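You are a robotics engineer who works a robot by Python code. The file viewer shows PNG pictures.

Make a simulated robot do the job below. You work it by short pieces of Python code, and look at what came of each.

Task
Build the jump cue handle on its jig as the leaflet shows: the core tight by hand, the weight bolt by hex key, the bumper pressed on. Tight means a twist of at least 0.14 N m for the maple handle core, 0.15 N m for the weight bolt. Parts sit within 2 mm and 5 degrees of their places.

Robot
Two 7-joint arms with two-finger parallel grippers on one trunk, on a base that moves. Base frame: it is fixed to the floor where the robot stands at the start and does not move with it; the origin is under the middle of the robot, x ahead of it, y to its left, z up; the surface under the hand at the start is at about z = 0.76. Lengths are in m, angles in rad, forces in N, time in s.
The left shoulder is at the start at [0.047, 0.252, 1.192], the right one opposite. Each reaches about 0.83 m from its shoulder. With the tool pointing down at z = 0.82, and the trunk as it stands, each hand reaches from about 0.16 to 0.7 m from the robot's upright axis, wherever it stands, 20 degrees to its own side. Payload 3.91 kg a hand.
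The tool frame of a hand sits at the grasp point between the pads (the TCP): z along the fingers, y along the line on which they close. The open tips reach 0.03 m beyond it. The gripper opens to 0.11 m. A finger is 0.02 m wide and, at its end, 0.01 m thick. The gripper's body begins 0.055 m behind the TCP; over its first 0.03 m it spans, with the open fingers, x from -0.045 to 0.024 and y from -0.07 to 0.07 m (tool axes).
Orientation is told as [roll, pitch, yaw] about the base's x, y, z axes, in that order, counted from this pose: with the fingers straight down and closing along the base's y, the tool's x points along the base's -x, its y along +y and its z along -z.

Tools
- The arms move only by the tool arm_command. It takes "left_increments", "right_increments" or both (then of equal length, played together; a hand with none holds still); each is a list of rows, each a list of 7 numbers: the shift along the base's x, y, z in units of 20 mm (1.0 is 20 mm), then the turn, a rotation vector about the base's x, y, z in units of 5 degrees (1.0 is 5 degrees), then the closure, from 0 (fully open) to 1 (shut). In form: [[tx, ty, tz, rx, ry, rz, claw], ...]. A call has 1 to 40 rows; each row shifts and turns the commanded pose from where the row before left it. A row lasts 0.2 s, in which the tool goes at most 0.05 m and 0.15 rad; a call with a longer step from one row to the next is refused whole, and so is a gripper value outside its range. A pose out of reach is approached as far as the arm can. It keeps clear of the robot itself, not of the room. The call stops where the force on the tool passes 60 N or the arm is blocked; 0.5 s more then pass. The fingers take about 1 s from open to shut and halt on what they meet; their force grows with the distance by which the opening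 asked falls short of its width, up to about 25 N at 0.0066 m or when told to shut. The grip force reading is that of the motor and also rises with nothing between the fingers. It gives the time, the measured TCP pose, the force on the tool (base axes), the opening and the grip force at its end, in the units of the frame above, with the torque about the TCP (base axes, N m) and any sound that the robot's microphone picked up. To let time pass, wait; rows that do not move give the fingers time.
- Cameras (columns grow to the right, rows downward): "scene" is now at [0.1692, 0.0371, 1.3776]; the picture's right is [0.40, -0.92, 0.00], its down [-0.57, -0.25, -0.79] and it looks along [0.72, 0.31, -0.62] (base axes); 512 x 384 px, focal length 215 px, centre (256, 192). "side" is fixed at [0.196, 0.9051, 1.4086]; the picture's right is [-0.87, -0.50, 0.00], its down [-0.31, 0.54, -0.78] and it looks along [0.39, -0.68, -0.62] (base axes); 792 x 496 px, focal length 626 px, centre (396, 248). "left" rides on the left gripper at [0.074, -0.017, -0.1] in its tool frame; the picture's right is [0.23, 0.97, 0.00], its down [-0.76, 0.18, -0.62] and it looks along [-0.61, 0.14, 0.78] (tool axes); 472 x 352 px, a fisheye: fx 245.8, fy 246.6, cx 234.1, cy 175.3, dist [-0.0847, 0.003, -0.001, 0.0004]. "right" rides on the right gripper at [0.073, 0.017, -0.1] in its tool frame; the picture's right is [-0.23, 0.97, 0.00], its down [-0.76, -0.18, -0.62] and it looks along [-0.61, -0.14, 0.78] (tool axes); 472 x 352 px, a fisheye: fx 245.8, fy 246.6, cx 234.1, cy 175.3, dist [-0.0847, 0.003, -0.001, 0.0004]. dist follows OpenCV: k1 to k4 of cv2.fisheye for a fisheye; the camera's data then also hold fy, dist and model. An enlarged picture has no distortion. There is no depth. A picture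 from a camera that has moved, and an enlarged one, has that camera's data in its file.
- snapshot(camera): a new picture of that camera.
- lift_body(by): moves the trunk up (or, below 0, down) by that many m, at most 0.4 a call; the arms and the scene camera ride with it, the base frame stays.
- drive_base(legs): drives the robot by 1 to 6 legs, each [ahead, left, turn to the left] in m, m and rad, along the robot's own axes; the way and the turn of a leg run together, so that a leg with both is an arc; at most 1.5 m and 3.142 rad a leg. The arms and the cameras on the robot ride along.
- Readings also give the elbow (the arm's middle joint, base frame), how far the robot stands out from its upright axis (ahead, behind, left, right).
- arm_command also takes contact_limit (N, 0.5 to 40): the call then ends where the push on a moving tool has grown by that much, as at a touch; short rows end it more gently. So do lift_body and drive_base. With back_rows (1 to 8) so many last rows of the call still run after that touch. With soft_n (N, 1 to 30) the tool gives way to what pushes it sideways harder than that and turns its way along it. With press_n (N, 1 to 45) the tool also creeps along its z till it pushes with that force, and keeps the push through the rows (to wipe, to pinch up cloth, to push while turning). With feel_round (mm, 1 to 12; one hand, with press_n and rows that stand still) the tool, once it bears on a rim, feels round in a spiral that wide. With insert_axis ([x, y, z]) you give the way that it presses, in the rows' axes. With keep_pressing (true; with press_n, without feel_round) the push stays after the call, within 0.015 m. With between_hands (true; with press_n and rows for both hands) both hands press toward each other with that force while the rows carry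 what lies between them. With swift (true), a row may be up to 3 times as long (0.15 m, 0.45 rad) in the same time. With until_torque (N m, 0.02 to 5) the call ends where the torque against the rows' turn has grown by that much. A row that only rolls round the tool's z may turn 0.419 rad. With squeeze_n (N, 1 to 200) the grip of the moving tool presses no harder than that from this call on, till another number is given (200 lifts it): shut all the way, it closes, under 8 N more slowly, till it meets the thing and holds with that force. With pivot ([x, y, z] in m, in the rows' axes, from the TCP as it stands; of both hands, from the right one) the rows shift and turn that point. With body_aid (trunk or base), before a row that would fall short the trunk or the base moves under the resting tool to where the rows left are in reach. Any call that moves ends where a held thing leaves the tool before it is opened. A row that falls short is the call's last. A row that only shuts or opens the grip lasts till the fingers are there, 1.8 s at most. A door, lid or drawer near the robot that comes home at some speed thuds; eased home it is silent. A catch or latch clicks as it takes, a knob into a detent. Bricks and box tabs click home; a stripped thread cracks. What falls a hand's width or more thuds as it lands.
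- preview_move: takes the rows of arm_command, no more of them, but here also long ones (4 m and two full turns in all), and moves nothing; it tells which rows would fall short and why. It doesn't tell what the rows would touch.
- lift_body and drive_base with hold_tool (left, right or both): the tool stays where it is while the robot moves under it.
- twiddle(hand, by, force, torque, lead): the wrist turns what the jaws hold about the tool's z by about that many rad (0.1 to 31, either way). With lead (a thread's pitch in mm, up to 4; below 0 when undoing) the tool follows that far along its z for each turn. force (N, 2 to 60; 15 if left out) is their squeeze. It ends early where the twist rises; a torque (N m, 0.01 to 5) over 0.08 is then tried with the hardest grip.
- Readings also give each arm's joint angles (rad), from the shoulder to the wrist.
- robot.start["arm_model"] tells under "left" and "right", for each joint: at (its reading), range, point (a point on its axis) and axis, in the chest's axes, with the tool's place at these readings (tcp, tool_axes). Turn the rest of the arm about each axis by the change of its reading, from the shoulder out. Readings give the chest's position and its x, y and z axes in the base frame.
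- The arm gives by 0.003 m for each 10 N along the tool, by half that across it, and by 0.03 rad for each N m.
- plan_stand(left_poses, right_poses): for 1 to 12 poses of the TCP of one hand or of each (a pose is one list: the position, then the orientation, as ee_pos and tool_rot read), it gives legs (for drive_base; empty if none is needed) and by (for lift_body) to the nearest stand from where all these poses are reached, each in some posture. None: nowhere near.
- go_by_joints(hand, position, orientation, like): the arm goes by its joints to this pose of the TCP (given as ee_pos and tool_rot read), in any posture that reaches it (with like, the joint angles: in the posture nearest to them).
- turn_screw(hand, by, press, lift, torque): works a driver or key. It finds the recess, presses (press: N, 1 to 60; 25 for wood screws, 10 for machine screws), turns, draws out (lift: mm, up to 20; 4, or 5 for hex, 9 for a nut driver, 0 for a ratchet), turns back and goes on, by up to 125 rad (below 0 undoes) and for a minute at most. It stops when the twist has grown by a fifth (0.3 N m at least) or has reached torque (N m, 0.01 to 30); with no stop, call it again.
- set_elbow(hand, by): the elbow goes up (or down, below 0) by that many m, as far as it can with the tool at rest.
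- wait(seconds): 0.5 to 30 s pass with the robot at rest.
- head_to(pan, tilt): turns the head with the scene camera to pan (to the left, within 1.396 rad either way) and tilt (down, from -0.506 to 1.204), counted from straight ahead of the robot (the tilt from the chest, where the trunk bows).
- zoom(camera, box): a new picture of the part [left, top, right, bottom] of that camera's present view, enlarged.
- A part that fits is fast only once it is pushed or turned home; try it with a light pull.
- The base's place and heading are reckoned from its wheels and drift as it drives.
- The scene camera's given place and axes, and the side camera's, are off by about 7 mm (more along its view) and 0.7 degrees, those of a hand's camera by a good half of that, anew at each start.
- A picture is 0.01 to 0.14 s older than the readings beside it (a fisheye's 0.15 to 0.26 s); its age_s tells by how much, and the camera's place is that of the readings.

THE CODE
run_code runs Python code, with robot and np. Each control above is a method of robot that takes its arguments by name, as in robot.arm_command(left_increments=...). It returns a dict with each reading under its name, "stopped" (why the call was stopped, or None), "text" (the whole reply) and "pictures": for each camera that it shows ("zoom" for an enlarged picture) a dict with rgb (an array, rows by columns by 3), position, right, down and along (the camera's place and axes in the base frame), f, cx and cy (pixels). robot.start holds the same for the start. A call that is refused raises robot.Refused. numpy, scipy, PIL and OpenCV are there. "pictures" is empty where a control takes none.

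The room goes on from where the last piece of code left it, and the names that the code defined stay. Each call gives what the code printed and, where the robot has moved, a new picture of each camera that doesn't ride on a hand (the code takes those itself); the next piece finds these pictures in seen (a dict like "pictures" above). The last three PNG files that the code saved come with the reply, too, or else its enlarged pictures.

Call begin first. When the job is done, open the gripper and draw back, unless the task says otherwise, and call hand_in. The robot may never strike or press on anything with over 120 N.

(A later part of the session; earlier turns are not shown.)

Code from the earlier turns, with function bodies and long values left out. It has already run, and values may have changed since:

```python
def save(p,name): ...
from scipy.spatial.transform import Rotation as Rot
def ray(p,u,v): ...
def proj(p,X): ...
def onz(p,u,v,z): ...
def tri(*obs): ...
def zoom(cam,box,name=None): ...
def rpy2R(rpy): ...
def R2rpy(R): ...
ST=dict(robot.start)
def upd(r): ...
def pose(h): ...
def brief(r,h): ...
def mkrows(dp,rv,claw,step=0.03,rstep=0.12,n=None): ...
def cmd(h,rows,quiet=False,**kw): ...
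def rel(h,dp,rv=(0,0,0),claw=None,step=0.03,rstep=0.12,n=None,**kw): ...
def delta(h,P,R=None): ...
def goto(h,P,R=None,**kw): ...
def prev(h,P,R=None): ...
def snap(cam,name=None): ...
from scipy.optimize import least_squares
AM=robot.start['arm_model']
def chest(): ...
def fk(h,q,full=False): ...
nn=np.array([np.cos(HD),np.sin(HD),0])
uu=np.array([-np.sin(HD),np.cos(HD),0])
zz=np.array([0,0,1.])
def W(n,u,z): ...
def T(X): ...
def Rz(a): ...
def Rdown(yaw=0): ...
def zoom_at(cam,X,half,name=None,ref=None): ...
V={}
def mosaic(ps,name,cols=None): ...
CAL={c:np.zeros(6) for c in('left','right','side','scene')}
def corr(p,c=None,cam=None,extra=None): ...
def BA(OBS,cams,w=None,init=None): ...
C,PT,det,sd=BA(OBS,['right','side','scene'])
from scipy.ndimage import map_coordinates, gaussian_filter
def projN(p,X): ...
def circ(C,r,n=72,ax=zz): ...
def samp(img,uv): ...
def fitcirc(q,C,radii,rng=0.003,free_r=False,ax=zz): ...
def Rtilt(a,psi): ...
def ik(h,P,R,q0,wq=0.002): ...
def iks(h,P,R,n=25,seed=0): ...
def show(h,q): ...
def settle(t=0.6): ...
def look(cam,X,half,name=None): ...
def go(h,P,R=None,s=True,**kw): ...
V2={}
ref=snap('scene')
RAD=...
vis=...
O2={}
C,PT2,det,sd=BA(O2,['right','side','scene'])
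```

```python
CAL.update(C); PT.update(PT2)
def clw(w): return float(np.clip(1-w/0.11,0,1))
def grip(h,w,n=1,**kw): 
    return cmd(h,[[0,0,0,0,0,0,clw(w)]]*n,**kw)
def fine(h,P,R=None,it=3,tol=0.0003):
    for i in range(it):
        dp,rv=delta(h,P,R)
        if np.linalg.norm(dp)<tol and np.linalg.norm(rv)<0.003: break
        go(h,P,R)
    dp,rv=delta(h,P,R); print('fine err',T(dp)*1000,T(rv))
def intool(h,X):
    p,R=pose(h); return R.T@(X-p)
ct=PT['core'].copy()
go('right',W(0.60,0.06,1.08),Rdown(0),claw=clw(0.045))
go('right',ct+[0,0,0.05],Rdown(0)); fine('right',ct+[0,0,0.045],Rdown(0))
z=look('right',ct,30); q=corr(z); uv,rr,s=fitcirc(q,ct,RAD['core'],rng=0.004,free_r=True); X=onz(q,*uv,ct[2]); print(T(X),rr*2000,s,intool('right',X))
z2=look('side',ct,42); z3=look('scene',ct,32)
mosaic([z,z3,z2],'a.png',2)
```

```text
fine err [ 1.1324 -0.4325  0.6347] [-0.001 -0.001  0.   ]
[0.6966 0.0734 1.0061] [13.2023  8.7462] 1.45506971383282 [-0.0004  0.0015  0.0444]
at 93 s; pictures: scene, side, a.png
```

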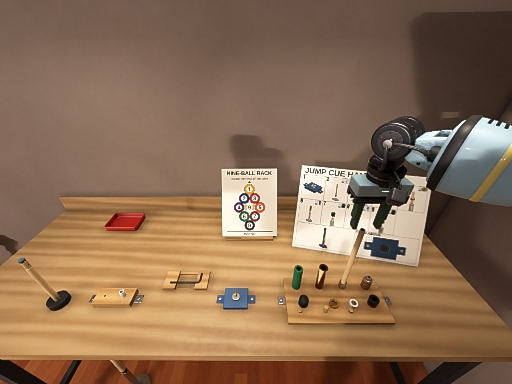

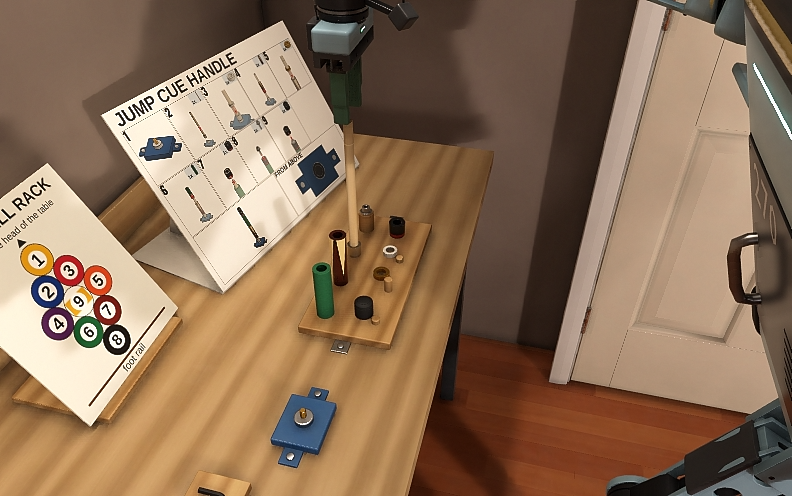

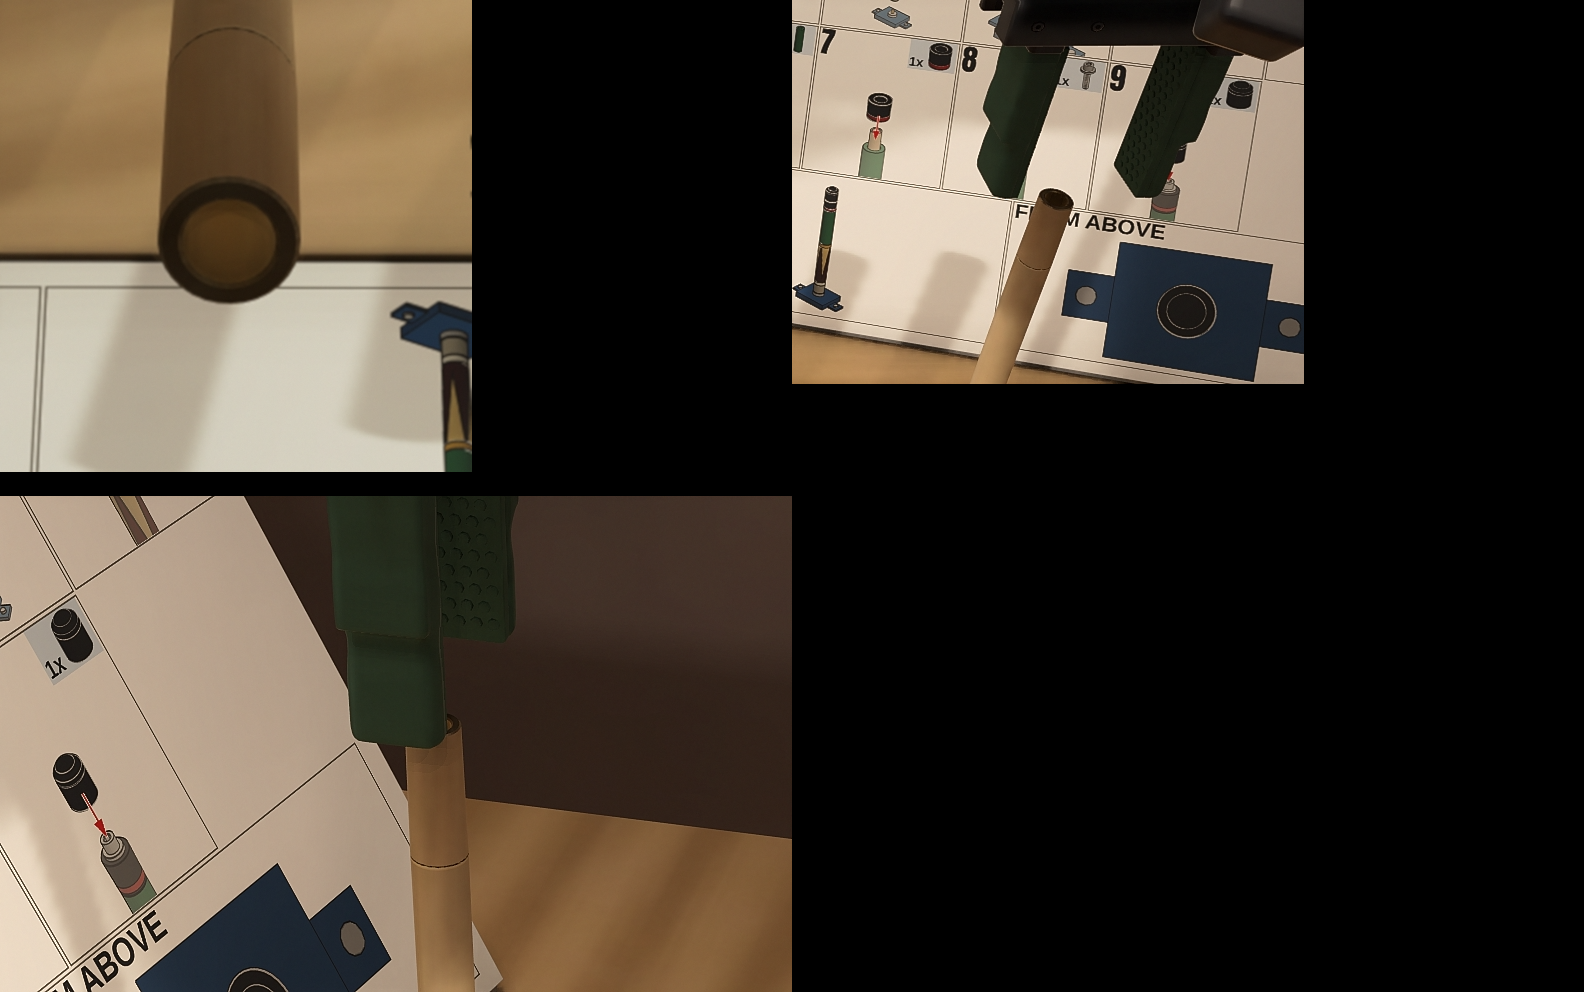

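```python
for v in ['d3','b','s1']:
    uv,rr,s=fitcirc(corr(V[v]),ct,RAD['core'],rng=0.003,free_r=True); print(v,rr*2000,s)
p0,_=pose('right')
tot=np.zeros(3)
for d in [nn*0.0005]*5+[-nn*0.0005]*5+[uu*0.0005]*4+[-uu*0.0005]*4:
    rel('right',d,quiet=True); settle(); tot+=d
    p,R=pose('right'); print(np.round(T(tot)*1000,1),np.round(T(p-p0)*1000,1),np.round(T(Rot.from_matrix(R@Rdown(0).T).as_rotvec()),4),ST['right_joint angles'])
```

```text
d3 [13.4312  8.2567] 3.0481135050235673
b [13.0637  8.443 ] 1.6289184018125087
s1 [12.0782  7.6913] 2.660563409417628
[ 0.5 -0.   0. ] [ 0.2  0.4 -2. ] [ 0.001  0.001 -0.   ] [2.04, 0.695, -1.621, 1.408, -1.485, 1.607, -2.426]
[ 1. -0.  0.] [ 2.9 -0.  -1.3] [ 0.001  0.001 -0.   ] [2.04, 0.693, -1.621, 1.403, -1.485, 1.607, -2.429]
[1.5 0.  0. ] [ 2.9 -0.  -1.3] [ 0.001  0.001 -0.   ] [2.04, 0.693, -1.621, 1.403, -1.485, 1.607, -2.429]
[ 2. -0.  0.] [ 2.6 -0.4 -2.9] [ 0.001  0.001 -0.   ] [2.039, 0.691, -1.621, 1.398, -1.487, 1.607, -2.431]
[ 2.5 -0.   0. ] [ 2.6 -0.5 -2.9] [ 0.001  0.001 -0.   ] [2.039, 0.691, -1.621, 1.398, -1.487, 1.607, -2.431]
[ 2. -0.  0.] [ 3.3  0.5 -2.5] [ 0.001  0.001 -0.   ] [2.04, 0.689, -1.62, 1.398, -1.485, 1.609, -2.429]
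[ 1.5 -0.   0. ] [ 1.7 -0.2 -0.9] [ 0.001  0.001 -0.   ] [2.04, 0.691, -1.62, 1.398, -1.485, 1.609, -2.431]
[ 1. -0.  0.] [ 1.8 -1.1 -2.2] [ 0.001  0.001 -0.   ] [2.04, 0.693, -1.62, 1.403, -1.485, 1.609, -2.429]
[ 0.5 -0.   0. ] [-0.4 -0.4 -1.1] [ 0.001  0.001 -0.   ] [2.04, 0.695, -1.62, 1.408, -1.485, 1.609, -2.424]
[ 0. -0.  0.] [-0.5  0.1 -0.8] [ 0.001  0.001 -0.   ] [2.04, 0.696, -1.62, 1.415, -1.485, 1.609, -2.423]
[0.  0.5 0. ] [ 0.8 -0.2 -1.2] [ 0.001  0.001 -0.   ] [2.04, 0.695, -1.62, 1.412, -1.485, 1.609, -2.423]
[0. 1. 0.] [ 0.4  2.  -0.4] [ 0.001  0.001 -0.   ] [2.04, 0.693, -1.62, 1.412, -1.485, 1.609, -2.421]
[0.  1.5 0. ] [ 0.4  2.  -0.4] [ 0.001  0.001 -0.   ] [2.04, 0.693, -1.62, 1.412, -1.485, 1.609, -2.421]
[0. 2. 0.] [ 0.4  2.  -0.4] [ 0.001  0.001 -0.   ] [2.04, 0.693, -1.62, 1.412, -1.485, 1.609, -2.421]
[0.  1.5 0. ] [ 0.4  2.  -0.4] [ 0.001  0.001 -0.   ] [2.04, 0.693, -1.62, 1.412, -1.485, 1.609, -2.421]
[0. 1. 0.] [ 0.4  2.  -0.4] [ 0.001  0.001 -0.   ] [2.04, 0.693, -1.62, 1.412, -1.485, 1.609, -2.421]
[0.  0.5 0. ] [ 0.3  1.1 -1.8] [ 0.001  0.001 -0.   ] [2.04, 0.695, -1.618, 1.412, -1.485, 1.609, -2.423]
[0. 0. 0.] [ 0.3 -0.5 -1.2] [ 0.001  0.001 -0.   ] [2.04, 0.696, -1.618, 1.412, -1.485, 1.609, -2.424]
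at 112 s; pictures: scene, side
```

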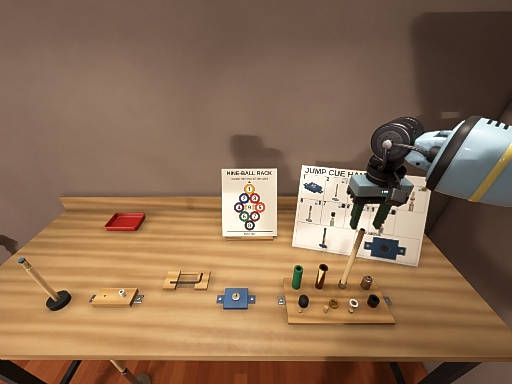

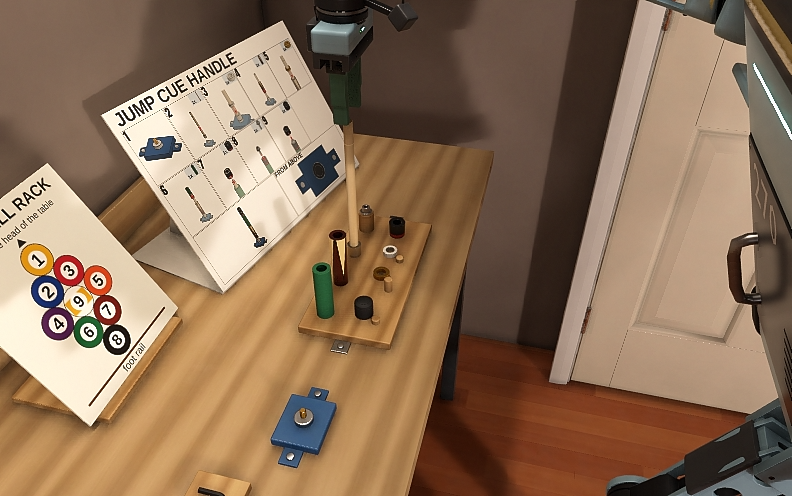

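```python
go('right',W(0.697,0.0728,0.973),Rdown(0),step=0.012); brief(ST,'right'); print(T(pose('right')[0]))
def hand_axis_check(h,X,half=35):
    return look(h,X,half)
z=look('right',W(0.697,0.0728,0.985),50); z2=look('side',W(0.697,0.0728,0.96),42)
mosaic([z,z2],'a.png',2)
```

```text
t 114.2 right pos [0.6456 0.2721 0.9726] rot [0.001 0.001 0.294] F [-0.2, 0.7, -0.2] T [0.0, -0.01, -0.03] w 0.0449 ff 0.0 stopped: None
[0.6967 0.0733 0.9726]
at 114 s; pictures: scene, side, a.png
```

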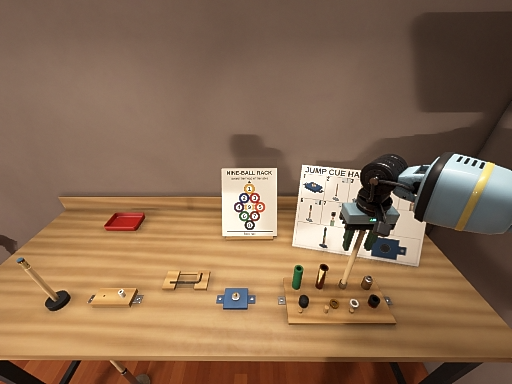

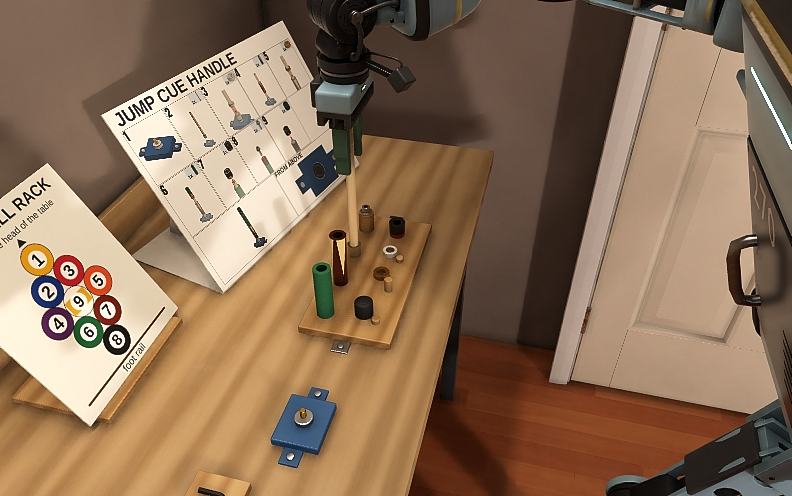

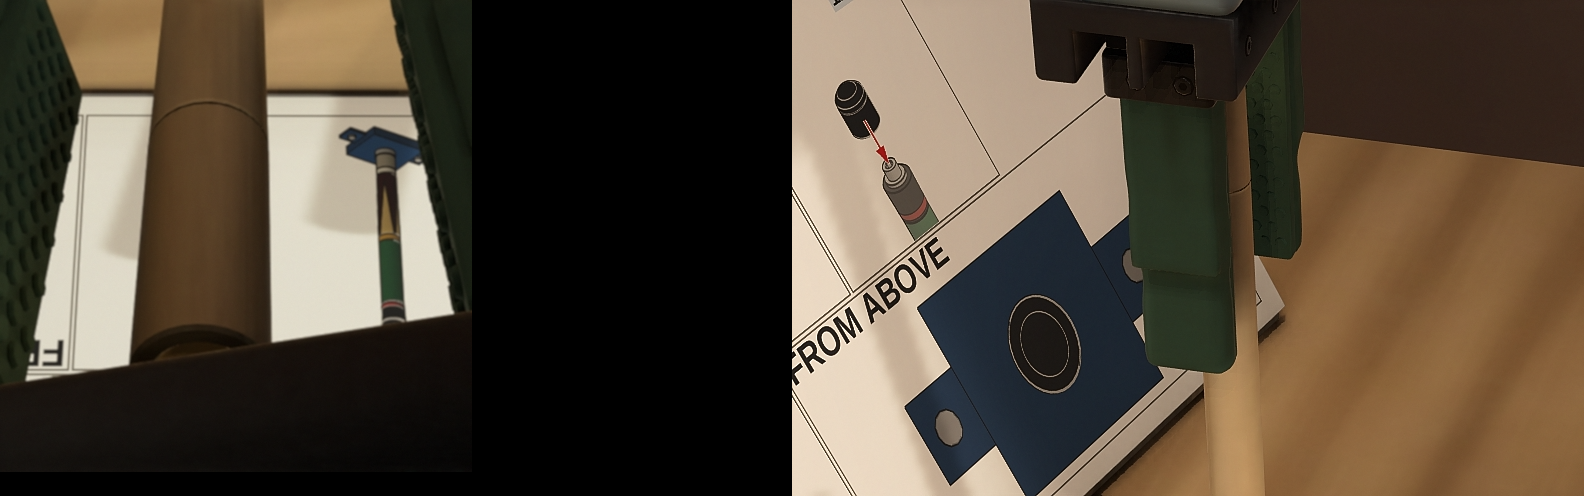

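```python
grip('right',0.022,squeeze_n=200)
cmd('right',[[0,0,0,0,0,0,clw(w)] for w in (0.019,0.016,0.013,0.010,0.006,0.0,0,0)])
settle(); brief(ST,'right')
r=rel('right',[0,0,0.045],step=0.006); settle(); brief(ST,'right')
p,R=pose('right')
z=look('right',p+R@[0,0,0.02],60); z2=look('side',p+R@[0,0,0.17],50); z3=look('scene',p+R@[0,0,0.12],45)
mosaic([z,z3,z2],'a.png',2)
```

```text
t 114.7 right pos [0.6456 0.2722 0.9726] rot [0.001 0.001 0.294] F [0.6, -0.3, -0.4] T [0.04, -0.01, 0.0] w 0.0219 ff 0.0 stopped: None
t 116.7 right pos [0.6455 0.2726 0.9726] rot [-0.001  0.001  0.293] F [-0.1, -1.2, 0.2] T [-0.13, -0.02, 0.03] w 0.0131 ff 25.3 stopped: None
t 117.3 right pos [0.6455 0.2726 0.9726] rot [-0.001  0.001  0.293] F [-0.1, -1.0, 0.7] T [-0.15, -0.03, 0.02] w 0.0131 ff 25.1 stopped: None
t 119.2 right pos [0.6452 0.2726 1.0176] rot [0.    0.    0.296] F [-1.1, 0.7, -0.4] T [-0.08, 0.01, 0.04] w 0.013 ff 24.8 stopped: None
t 119.8 right pos [0.6453 0.2726 1.0174] rot [0.    0.    0.294] F [-0.6, -1.4, -1.3] T [-0.01, 0.0, 0.01] w 0.013 ff 25.2 stopped: None
at 120 s; pictures: scene, side, a.png
```

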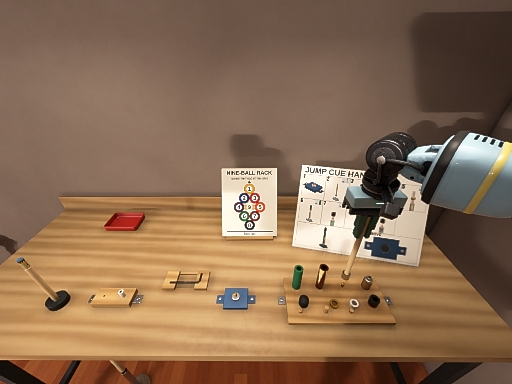

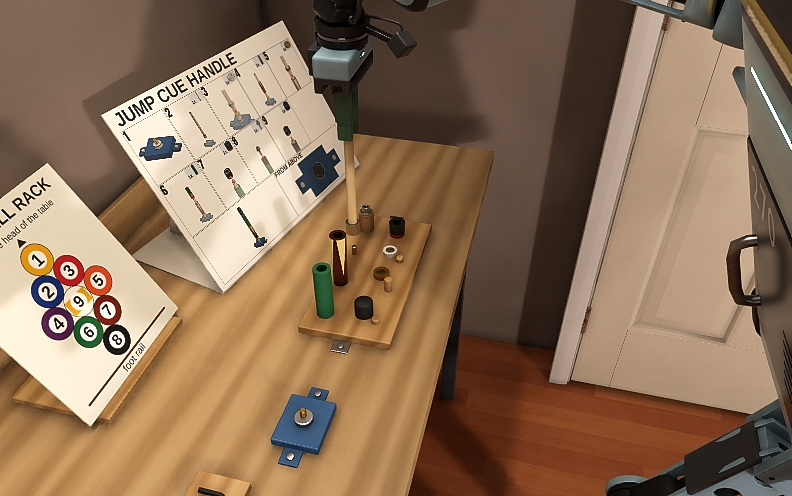

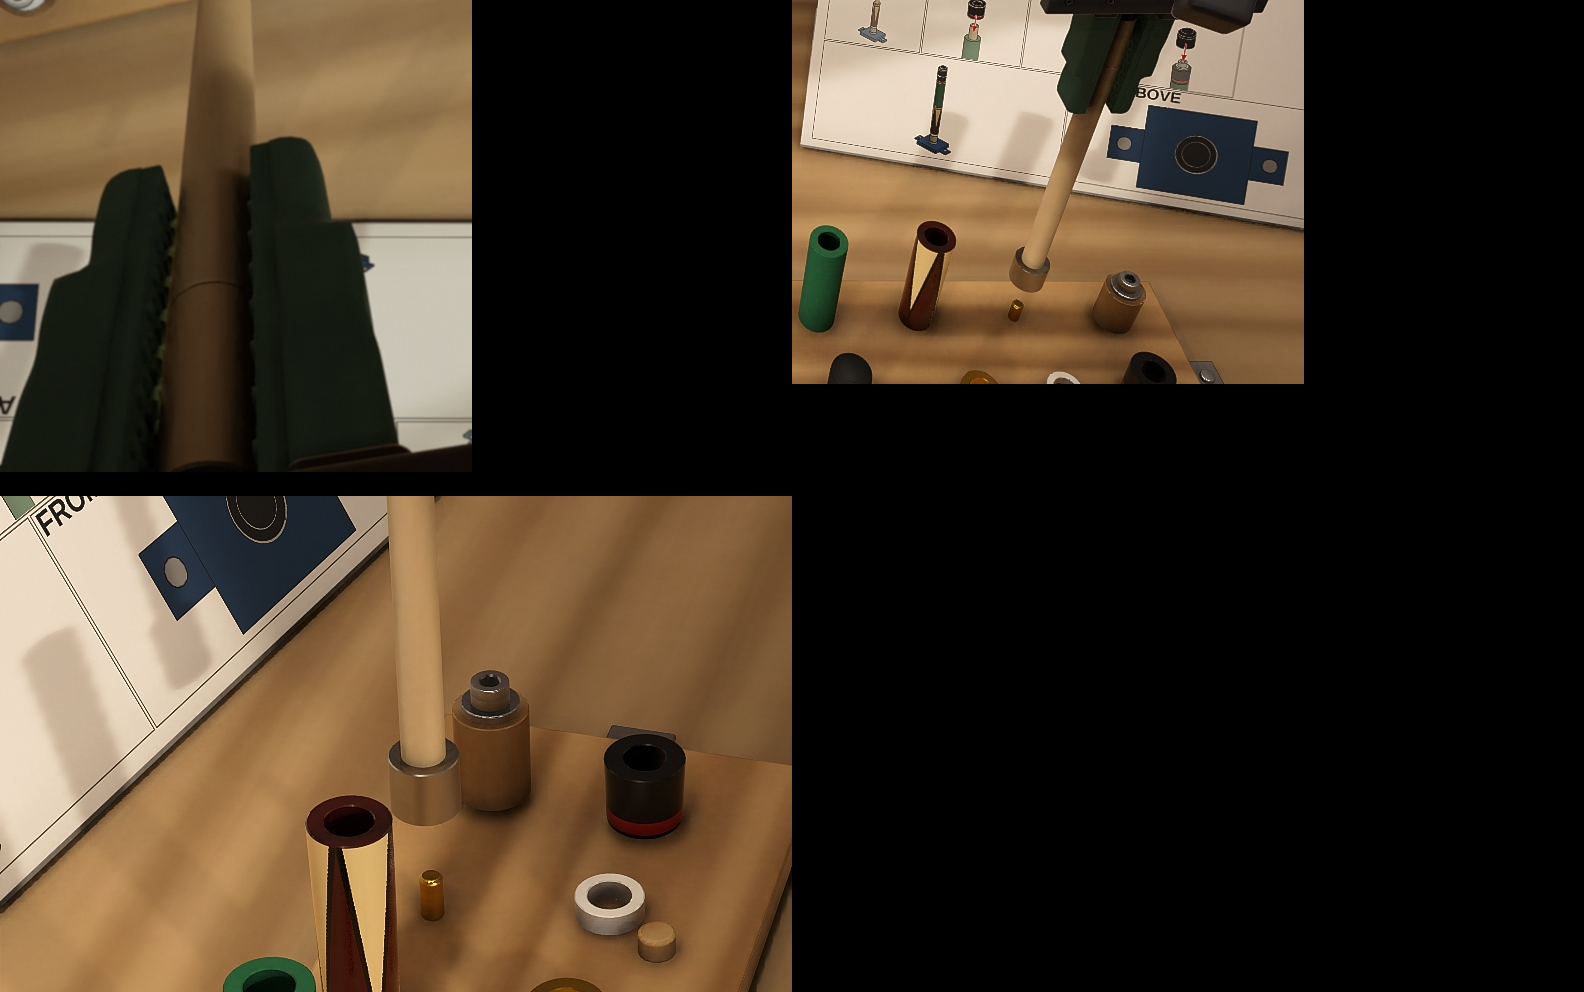

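```python
J=PT['disc'].copy(); J[2]=0
def Jz(z,dn=0,du=0): return J+W(dn,du,z)
def sil(q,C,r,hl,rng=0.004,ax=zz,free=True):
    """lateral offset (m) of a cylinder's outline from C, along e (in the picture's plane), and its radius"""
    img=np.sqrt(gaussian_filter(np.asarray(q['rgb'],float),(0.6,0.6,0))+2)
    v=C-q['position']; e=np.cross(v,ax); e/=np.linalg.norm(e)
    px=np.linalg.norm(v)/q['f']*0.8
    s=np.arange(-r-rng-0.002,r+rng+0.002,0.00005); t=np.linspace(-hl,hl,25)
    P=C+s[:,None,None]*e+t[None,:,None]*ax
    g=np.linalg.norm((samp(img,projN(q,P+e*px))-samp(img,projN(q,P-e*px))),axis=-1); g=np.sqrt(g+0.01).mean(1)
    best=(-1,0,0)
    for rr in (np.arange(r-0.0007,r+0.0007,0.00005) if free else [r]):
        o=np.arange(-rng,rng,0.000025); sc=np.interp(o-rr,s,g)*np.interp(o+rr,s,g); k=np.argmax(sc)
        if sc[k]>best[0]: best=(sc[k],o[k],rr)
    return best[1],e,best[2],best[0]
def locate(qs,C,r,hl,**kw):
    A=[];b=[];info=[]
    for q in qs:
        o,e,rr,sc=sil(q,C,r,hl,**kw); A.append(e[:2]); b.append(o); info.append((round(o*1000,2),round(rr*2000,1),round(sc,1)))
    d=np.linalg.lstsq(np.array(A),np.array(b),rcond=None)[0]
    return C+np.r_[d,0],info
go('right',W(0.697,0.0728,1.095),Rdown(0),s=False)
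go('right',Jz(1.095),Rdown(0),s=False)
go('right',Jz(1.004),Rdown(0),step=0.015); brief(ST,'right'); print(ST['right_joint angles'])
def corecheck():
    p,R=pose('right')
    a=look('side',Jz(0.81),42); b=look('scene',Jz(0.81),32); qs=[corr(a),corr(b)]
    cb,i1=locate(qs,p+R@[0,0,0.191],0.0108,0.003)
    cm,i3=locate(qs,p+R@[0,0,0.165],0.0067,0.006)
    pn,i2=locate(qs,Jz(0.786),0.0035,0.001,rng=0.002)
    print('collar',T(cb),i1,'intool',intool('right',cb)); print('shaft',T(cm),i3,intool('right',cm)); print('pin',T(pn),i2)
    mosaic([a,b],'a.png',2); return cb,pn
cb,pn=corecheck()
```

```text
t 125.6 right pos [0.5236 0.5673 1.0058] rot [-0.003  0.004  0.295] F [-0.6, 0.1, -0.4] T [-0.02, -0.02, -0.02] w 0.013 ff 25.1 stopped: None
[1.986, -0.054, -1.651, 1.059, -1.48, 1.527, -2.03]
collar [0.666  0.3926 0.8148] [(np.float64(-2.0), np.float64(22.4), np.float64(2.2)), (np.float64(-1.75), np.float64(22.0), np.float64(2.3))] intool [-0.0013  0.002   0.191 ]
shaft [0.6661 0.3929 0.8408] [(np.float64(-2.05), np.float64(14.0), np.float64(0.7)), (np.float64(-1.95), np.float64(13.9), np.float64(2.1))] [-0.0012  0.0022  0.165 ]
pin [0.667  0.3933 0.786 ] [(np.float64(-1.25), np.float64(5.6), np.float64(4.2)), (np.float64(0.3), np.float64(7.5), np.float64(6.1))]
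at 126 s; pictures: scene, side, a.png
```

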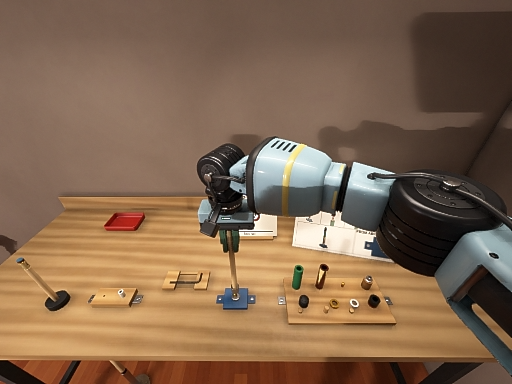

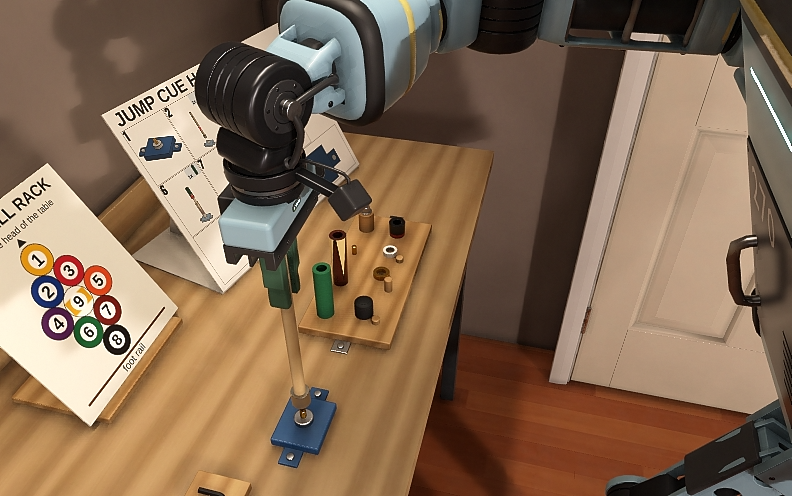

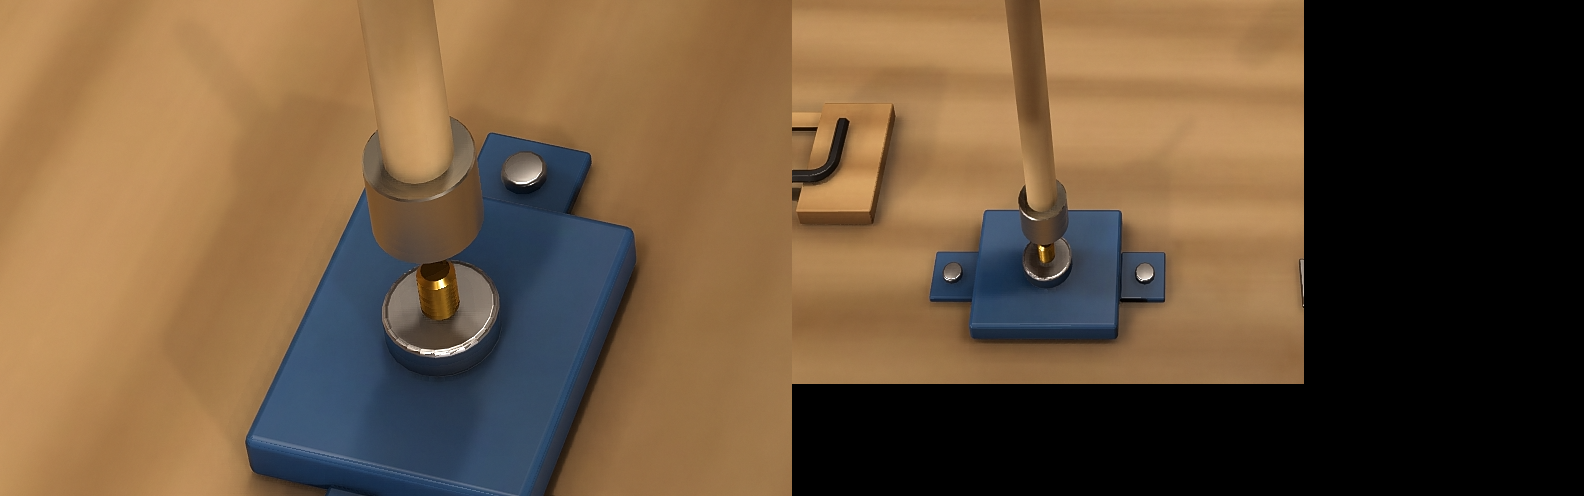

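```python
go('right',Jz(1.004),Rdown(-2.4),rstep=0.14); brief(ST,'right'); cb1,_=corecheck()
go('right',Jz(1.004),Rdown(-0.8),rstep=0.14); brief(ST,'right'); cb1,_=corecheck()
go('right',Jz(1.004),Rdown(0.75),rstep=0.14); brief(ST,'right'); cb2,_=corecheck(); print(ST['right_joint angles'])
```

```text
t 130.3 right pos [0.5251 0.572  1.0036] rot [ 0.    -0.001 -2.101] F [0.6, -0.2, -0.4] T [0.03, -0.01, 0.0] w 0.013 ff 25.0 stopped: None
collar [0.668  0.3938 0.8126] [(np.float64(0.8), np.float64(22.3), np.float64(2.0)), (np.float64(1.35), np.float64(20.2), np.float64(4.5))] intool [-0.0011  0.0009  0.191 ]
shaft [0.6675 0.3949 0.8386] [(np.float64(0.75), np.float64(13.9), np.float64(1.0)), (np.float64(0.15), np.float64(13.9), np.float64(2.6))] [-0.0007 -0.0003  0.165 ]
pin [0.667  0.3933 0.786 ] [(np.float64(-1.25), np.float64(5.6), np.float64(4.4)), (np.float64(0.3), np.float64(7.5), np.float64(6.4))]
t 133.7 right pos [0.5219 0.5683 1.0033] rot [ 0.005 -0.003 -0.511] F [0.7, -0.5, -1.2] T [0.02, 0.02, 0.03] w 0.013 ff 25.6 stopped: None
collar [0.666  0.3927 0.8123] [(np.float64(-0.55), np.float64(22.3), np.float64(2.3)), (np.float64(0.35), np.float64(20.2), np.float64(2.6))] intool [-0.0007  0.0004  0.191 ]
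shaft [0.6654 0.3938 0.8383] [(np.float64(-0.65), np.float64(13.9), np.float64(1.5)), (np.float64(-0.85), np.float64(14.0), np.float64(2.4))] [0.0005 0.0008 0.165 ]
pin [0.6669 0.3935 0.786 ] [(np.float64(-1.25), np.float64(5.6), np.float64(4.3)), (np.float64(0.1), np.float64(7.3), np.float64(5.5))]
t 137.1 right pos [0.5225 0.5681 1.0068] rot [-0.001  0.004  1.044] F [-0.5, 0.4, -1.4] T [-0.02, -0.01, 0.02] w 0.013 ff 24.4 stopped: None
collar [0.6664 0.3931 0.8158] [(np.float64(-2.55), np.float64(22.4), np.float64(2.2)), (np.float64(-1.05), np.float64(20.2), np.float64(2.1))] intool [-0.0025 -0.0004  0.191 ]
shaft [0.6659 0.3944 0.8418] [(np.float64(-2.55), np.float64(14.0), np.float64(1.0)), (np.float64(-2.35), np.float64(14.0), np.float64(3.0))] [-0.0029  0.0009  0.165 ]
pin [0.6669 0.3934 0.786 ] [(np.float64(-1.25), np.float64(5.6), np.float64(4.1)), (np.float64(0.15), np.float64(7.3), np.float64(6.5))]
[1.981, -0.058, -1.639, 1.056, -1.494, 1.536, -2.779]
at 137 s; pictures: scene, side, a.png
```

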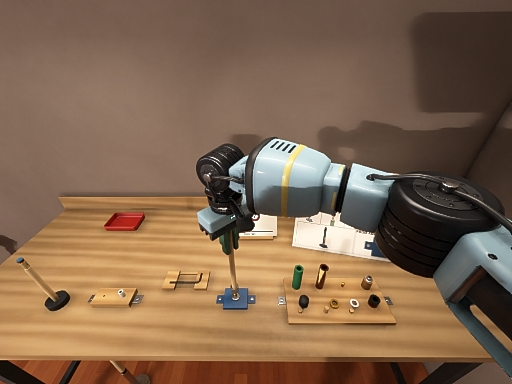

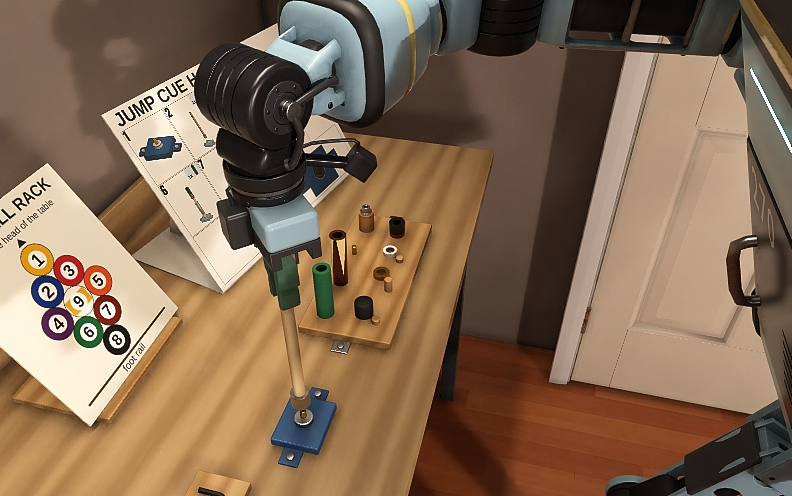

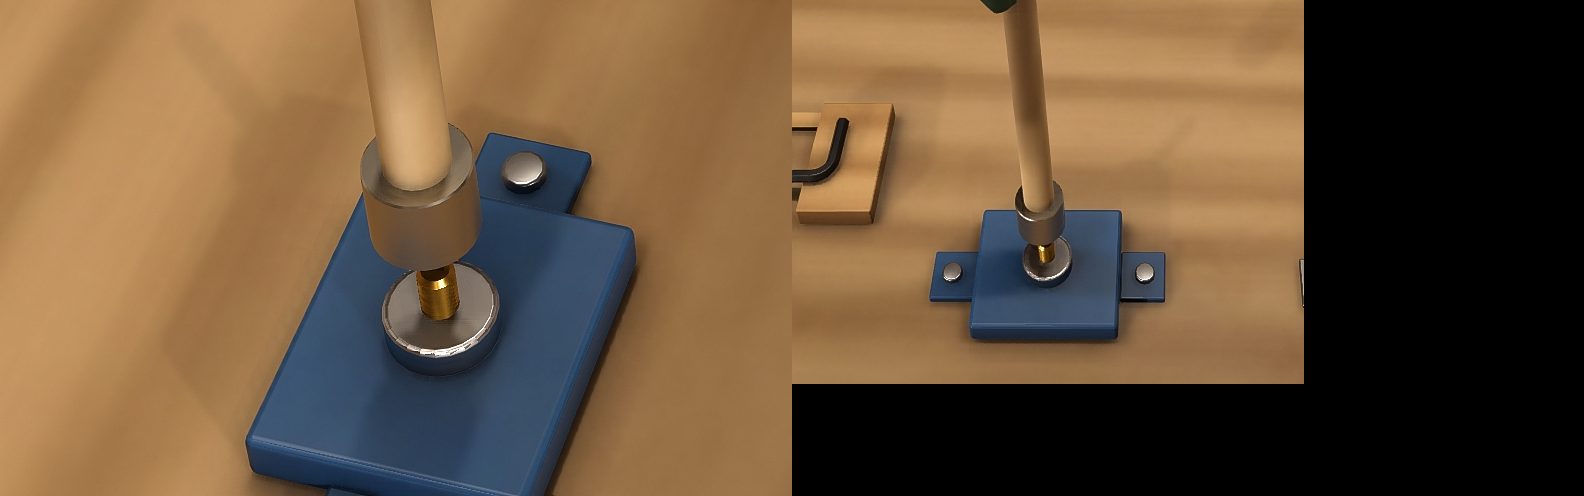

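```python
rel('right',W(-0.0003,-0.0008,-0.008),step=0.003); settle(); cb,_=corecheck()
r=rel('right',[0,0,-0.016],step=0.001,contact_limit=3.0); print(r['text']); settle(); brief(ST,'right'); cb,_=corecheck()
```

```text
t 138.0 right pos [0.5235 0.568  0.9965] rot [-0.001  0.004  1.044] F [0.2, 0.3, 0.2] T [-0.01, -0.01, 0.03] w 0.013 ff 25.4 stopped: None
collar [0.6661 0.3921 0.8058] [(np.float64(-1.0), np.float64(22.3), np.float64(2.0)), (np.float64(-0.5), np.float64(20.2), np.float64(2.4))] intool [-0.001  -0.0001  0.191 ]
shaft [0.6657 0.3931 0.8318] [(np.float64(-1.0), np.float64(13.9), np.float64(1.3)), (np.float64(-1.45), np.float64(14.0), np.float64(2.9))] [-0.0013  0.0009  0.165 ]
pin [0.6652 0.3943 0.786 ] [(np.float64(-0.1), np.float64(8.0), np.float64(0.4)), (np.float64(-1.0), np.float64(7.7), np.float64(0.5))]
t 142.0 right pos [0.5225 0.5689 0.9824] rot [-0.001  0.004  1.044] F [-0.9, -0.2, 0.1] T [-0.04, -0.01, 0.03] w 0.013 ff 25.1 stopped: stopped in row 14 (right hand): the force on the tool changed by as much as was asked; the commanded pose now lies on the row's line, as far along as the tool got
t: 142.0
left_ee_pos: [0.0995, 0.9579, 1.0526]
left_tool_rot: [0.001, 0.001, 0.298]
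left_force: [-1.2, 0.4, -0.3]
left_ft_torque: [0.03, 0.02, -0.06]
left_width: 0.11
left_finger_force: 0.2
left_joint angles: [-0.492, 1.141, 1.26, 2.121, 1.508, -2.016, 0.155]
left_elbow: [-0.1722, 0.888, 1.111]
right_ee_pos: [0.5225, 0.5689, 0.9824]
right_tool_rot: [-0.001, 0.004, 1.044]
right_force: [-0.9, -0.2, 0.1]
right_ft_torque: [-0.04, -0.01, 0.03]
right_width: 0.013
right_finger_force: 25.1
right_joint angles: [1.946, -0.054, -1.656, 1.059, -1.515, 1.504, -2.775]
right_elbow: [0.4462, 0.2719, 1.1939]
right joints allow a turn about the tool's z of: [5.76, -0.175]
trunk travel left (down, up): [-0.449, 0.065]
robot x, y, heading: [0.027, 0.3531, 0.294]
stands out: [0.596, 0.28, 0.633, 0.31]
chest position: [0.0505, 0.3644, 1.1986]
chest axes: [[0.8942, 0.2735, -0.3543], [-0.2925, 0.9563, 0.0], [0.3388, 0.1036, 0.9351]]
head pan, tilt: [0.0, 0.6]
stops so far: 1
stopped in row 14 (right hand): the force on the tool changed by as much as was asked; the commanded pose now lies on the row's line, as far along as the tool got
t 142.6 right pos [0.5226 0.5688 0.9824] rot [-0.001  0.004  1.044] F [-0.5, -0.4, 0.3] T [-0.02, 0.02, 0.02] w 0.013 ff 25.2 stopped: None
collar [0.6663 0.3922 0.7914] [(np.float64(-1.45), np.float64(22.4), np.float64(0.9)), (np.float64(0.4), np.float64(20.2), np.float64(2.2))] intool [-0.0011 -0.0013  0.191 ]
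shaft [0.6658 0.3934 0.8174] [(np.float64(-1.45), np.float64(14.0), np.float64(2.6)), (np.float64(-0.8), np.float64(14.1), np.float64(3.6))] [-0.0015 -0.      0.165 ]
pin [0.666  0.3946 0.786 ] [(np.float64(-1.0), np.float64(6.5), np.float64(0.1)), (np.float64(-1.2), np.float64(7.3), np.float64(1.5))]
at 143 s; pictures: scene, side, a.png
```

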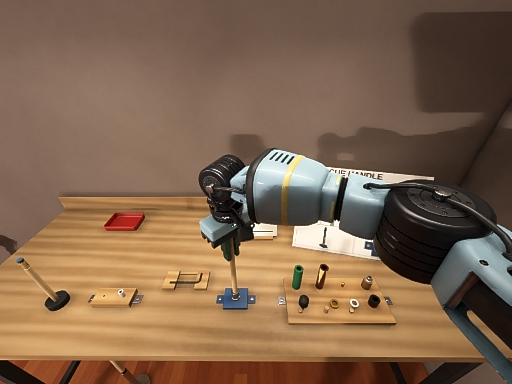

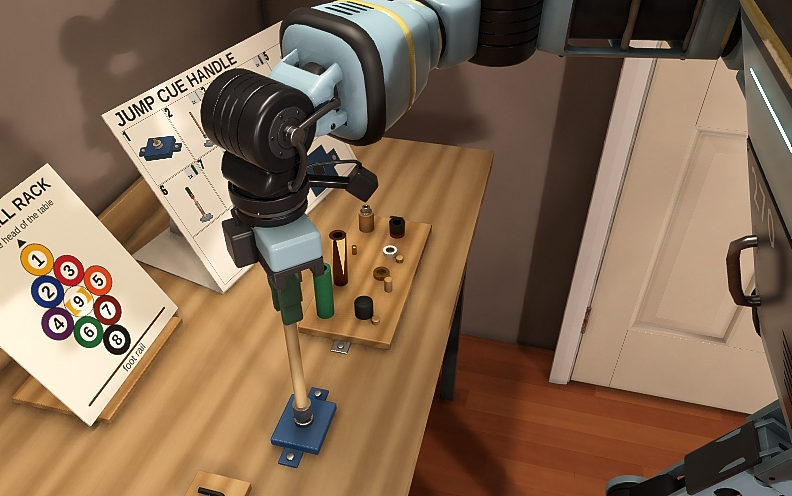

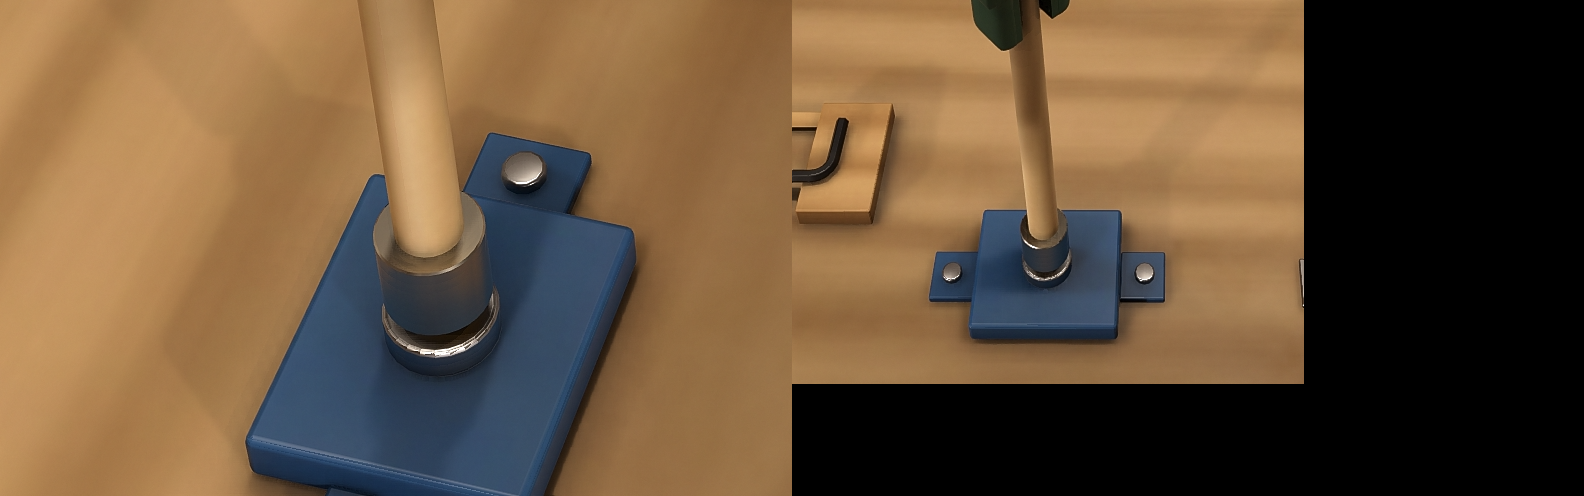

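```python
rows=[[0,0,0,0,0,-5.2/30/np.radians(5),1.0]]*30
r=cmd('right',rows,press_n=3.0,until_torque=0.12); print(r['text']); settle(); brief(ST,'right')
a=look('side',Jz(0.79),42); b=look('scene',Jz(0.81),32); mosaic([a,b],'a.png',2)
```

```text
t 149.0 right pos [0.5245 0.5679 0.9829] rot [0.    0.002 2.129] F [1.5, -0.1, 2.9] T [0.01, -0.01, 0.01] w 0.013 ff 24.7 stopped: None
t: 149.0
left_ee_pos: [0.0994, 0.9579, 1.0526]
left_tool_rot: [0.001, 0.001, 0.298]
left_force: [0.1, -1.0, 0.9]
left_ft_torque: [0.0, -0.01, 0.02]
left_width: 0.11
left_finger_force: 0.1
left_joint angles: [-0.492, 1.141, 1.26, 2.121, 1.508, -2.016, 0.155]
left_elbow: [-0.1722, 0.888, 1.111]
right_ee_pos: [0.5245, 0.5679, 0.9829]
right_tool_rot: [0.0, 0.002, 2.129]
right_force: [1.5, -0.1, 2.9]
right_ft_torque: [0.01, -0.01, 0.01]
right_width: 0.013
right_finger_force: 24.7
right_joint angles: [1.979, -0.058, -1.717, 1.063, -1.459, 1.464, 2.423]
right_elbow: [0.4416, 0.2721, 1.2065]
right joints allow a turn about the tool's z of: [0.524, -5.411]
trunk travel left (down, up): [-0.449, 0.065]
robot x, y, heading: [0.027, 0.3531, 0.294]
stands out: [0.601, 0.28, 0.633, 0.31]
chest position: [0.0503, 0.3644, 1.1986]
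chest axes: [[0.8943, 0.2735, -0.3541], [-0.2925, 0.9563, 0.0], [0.3387, 0.1036, 0.9352]]
head pan, tilt: [0.0, 0.6]
stops so far: 1
t 149.6 right pos [0.5245 0.5679 0.9829] rot [0.    0.002 2.13 ] F [-0.8, -0.2, 2.1] T [0.01, -0.01, 0.0] w 0.013 ff 25.4 stopped: None
at 150 s; pictures: scene, side, a.png
```

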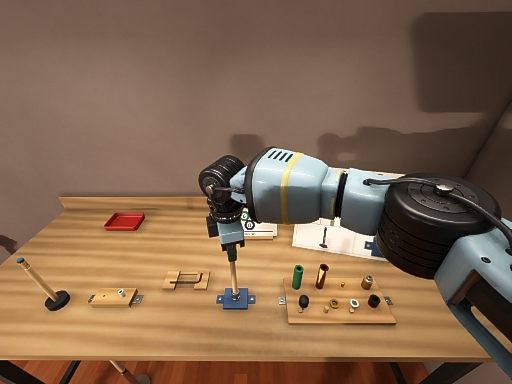

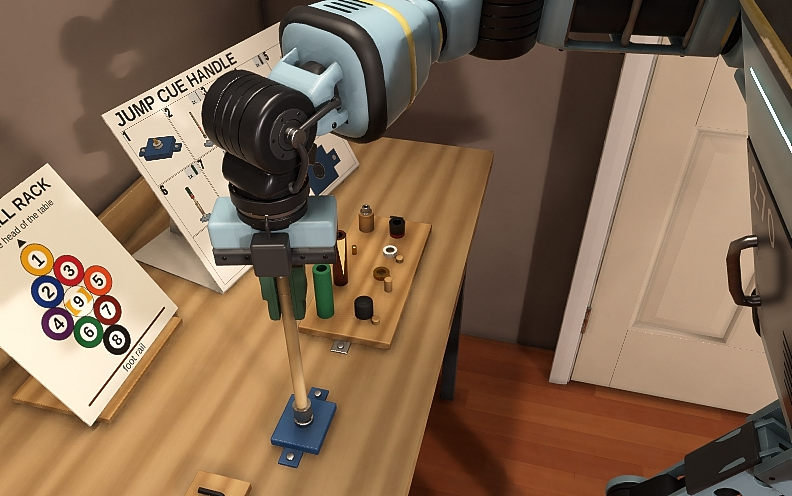

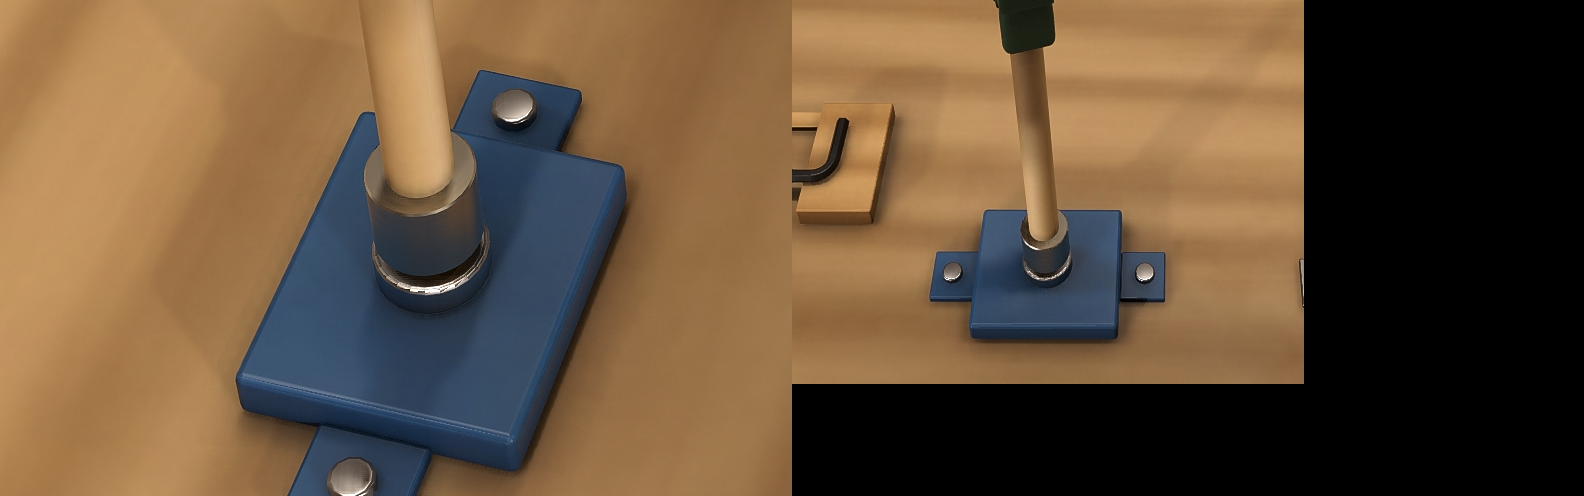

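```python
r=upd(robot.twiddle(hand='right',by=25,force=15,torque=0.21,lead=1.4)); print(r['text'])
settle(); a=look('side',Jz(0.79),42); b=look('scene',Jz(0.81),32); mosaic([a,b],'a.png',2)
```

```text
t: 209.6
left_ee_pos: [0.0995, 0.958, 1.0526]
left_tool_rot: [0.001, 0.001, 0.298]
left_force: [-0.8, -1.0, 0.0]
left_mean force: [0.1, 0.13, 0.09]
left_ft_torque: [0.0, -0.01, -0.03]
left_width: 0.11
left_finger_force: 0.0
left_joint angles: [-0.492, 1.141, 1.26, 2.121, 1.508, -2.016, 0.155]
left_elbow: [-0.1722, 0.888, 1.111]
right_ee_pos: [0.5224, 0.5693, 0.9789]
right_tool_rot: [0.001, -0.011, 1.943]
right_force: [0.7, 1.1, 0.7]
right_mean force: [-0.17, 0.06, -0.12]
right_ft_torque: [-0.02, -0.02, -0.01]
right_width: 0.0225
right_finger_force: 0.1
right_joint angles: [1.88, -0.047, -1.557, 1.066, -1.618, 1.552, 2.609]
right_elbow: [0.4442, 0.2696, 1.1735]
trunk travel left (down, up): [-0.449, 0.065]
robot x, y, heading: [0.027, 0.3531, 0.294]
stands out: [0.598, 0.28, 0.633, 0.31]
chest position: [0.0505, 0.3644, 1.1986]
chest axes: [[0.8942, 0.2735, -0.3543], [-0.2925, 0.9563, 0.0], [0.3388, 0.1036, 0.9351]]
head pan, tilt: [0.0, 0.6]
stops so far: 1
fingers rolled: 19.024
strokes: 7
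at 210 s; pictures: scene, side, a.png
```

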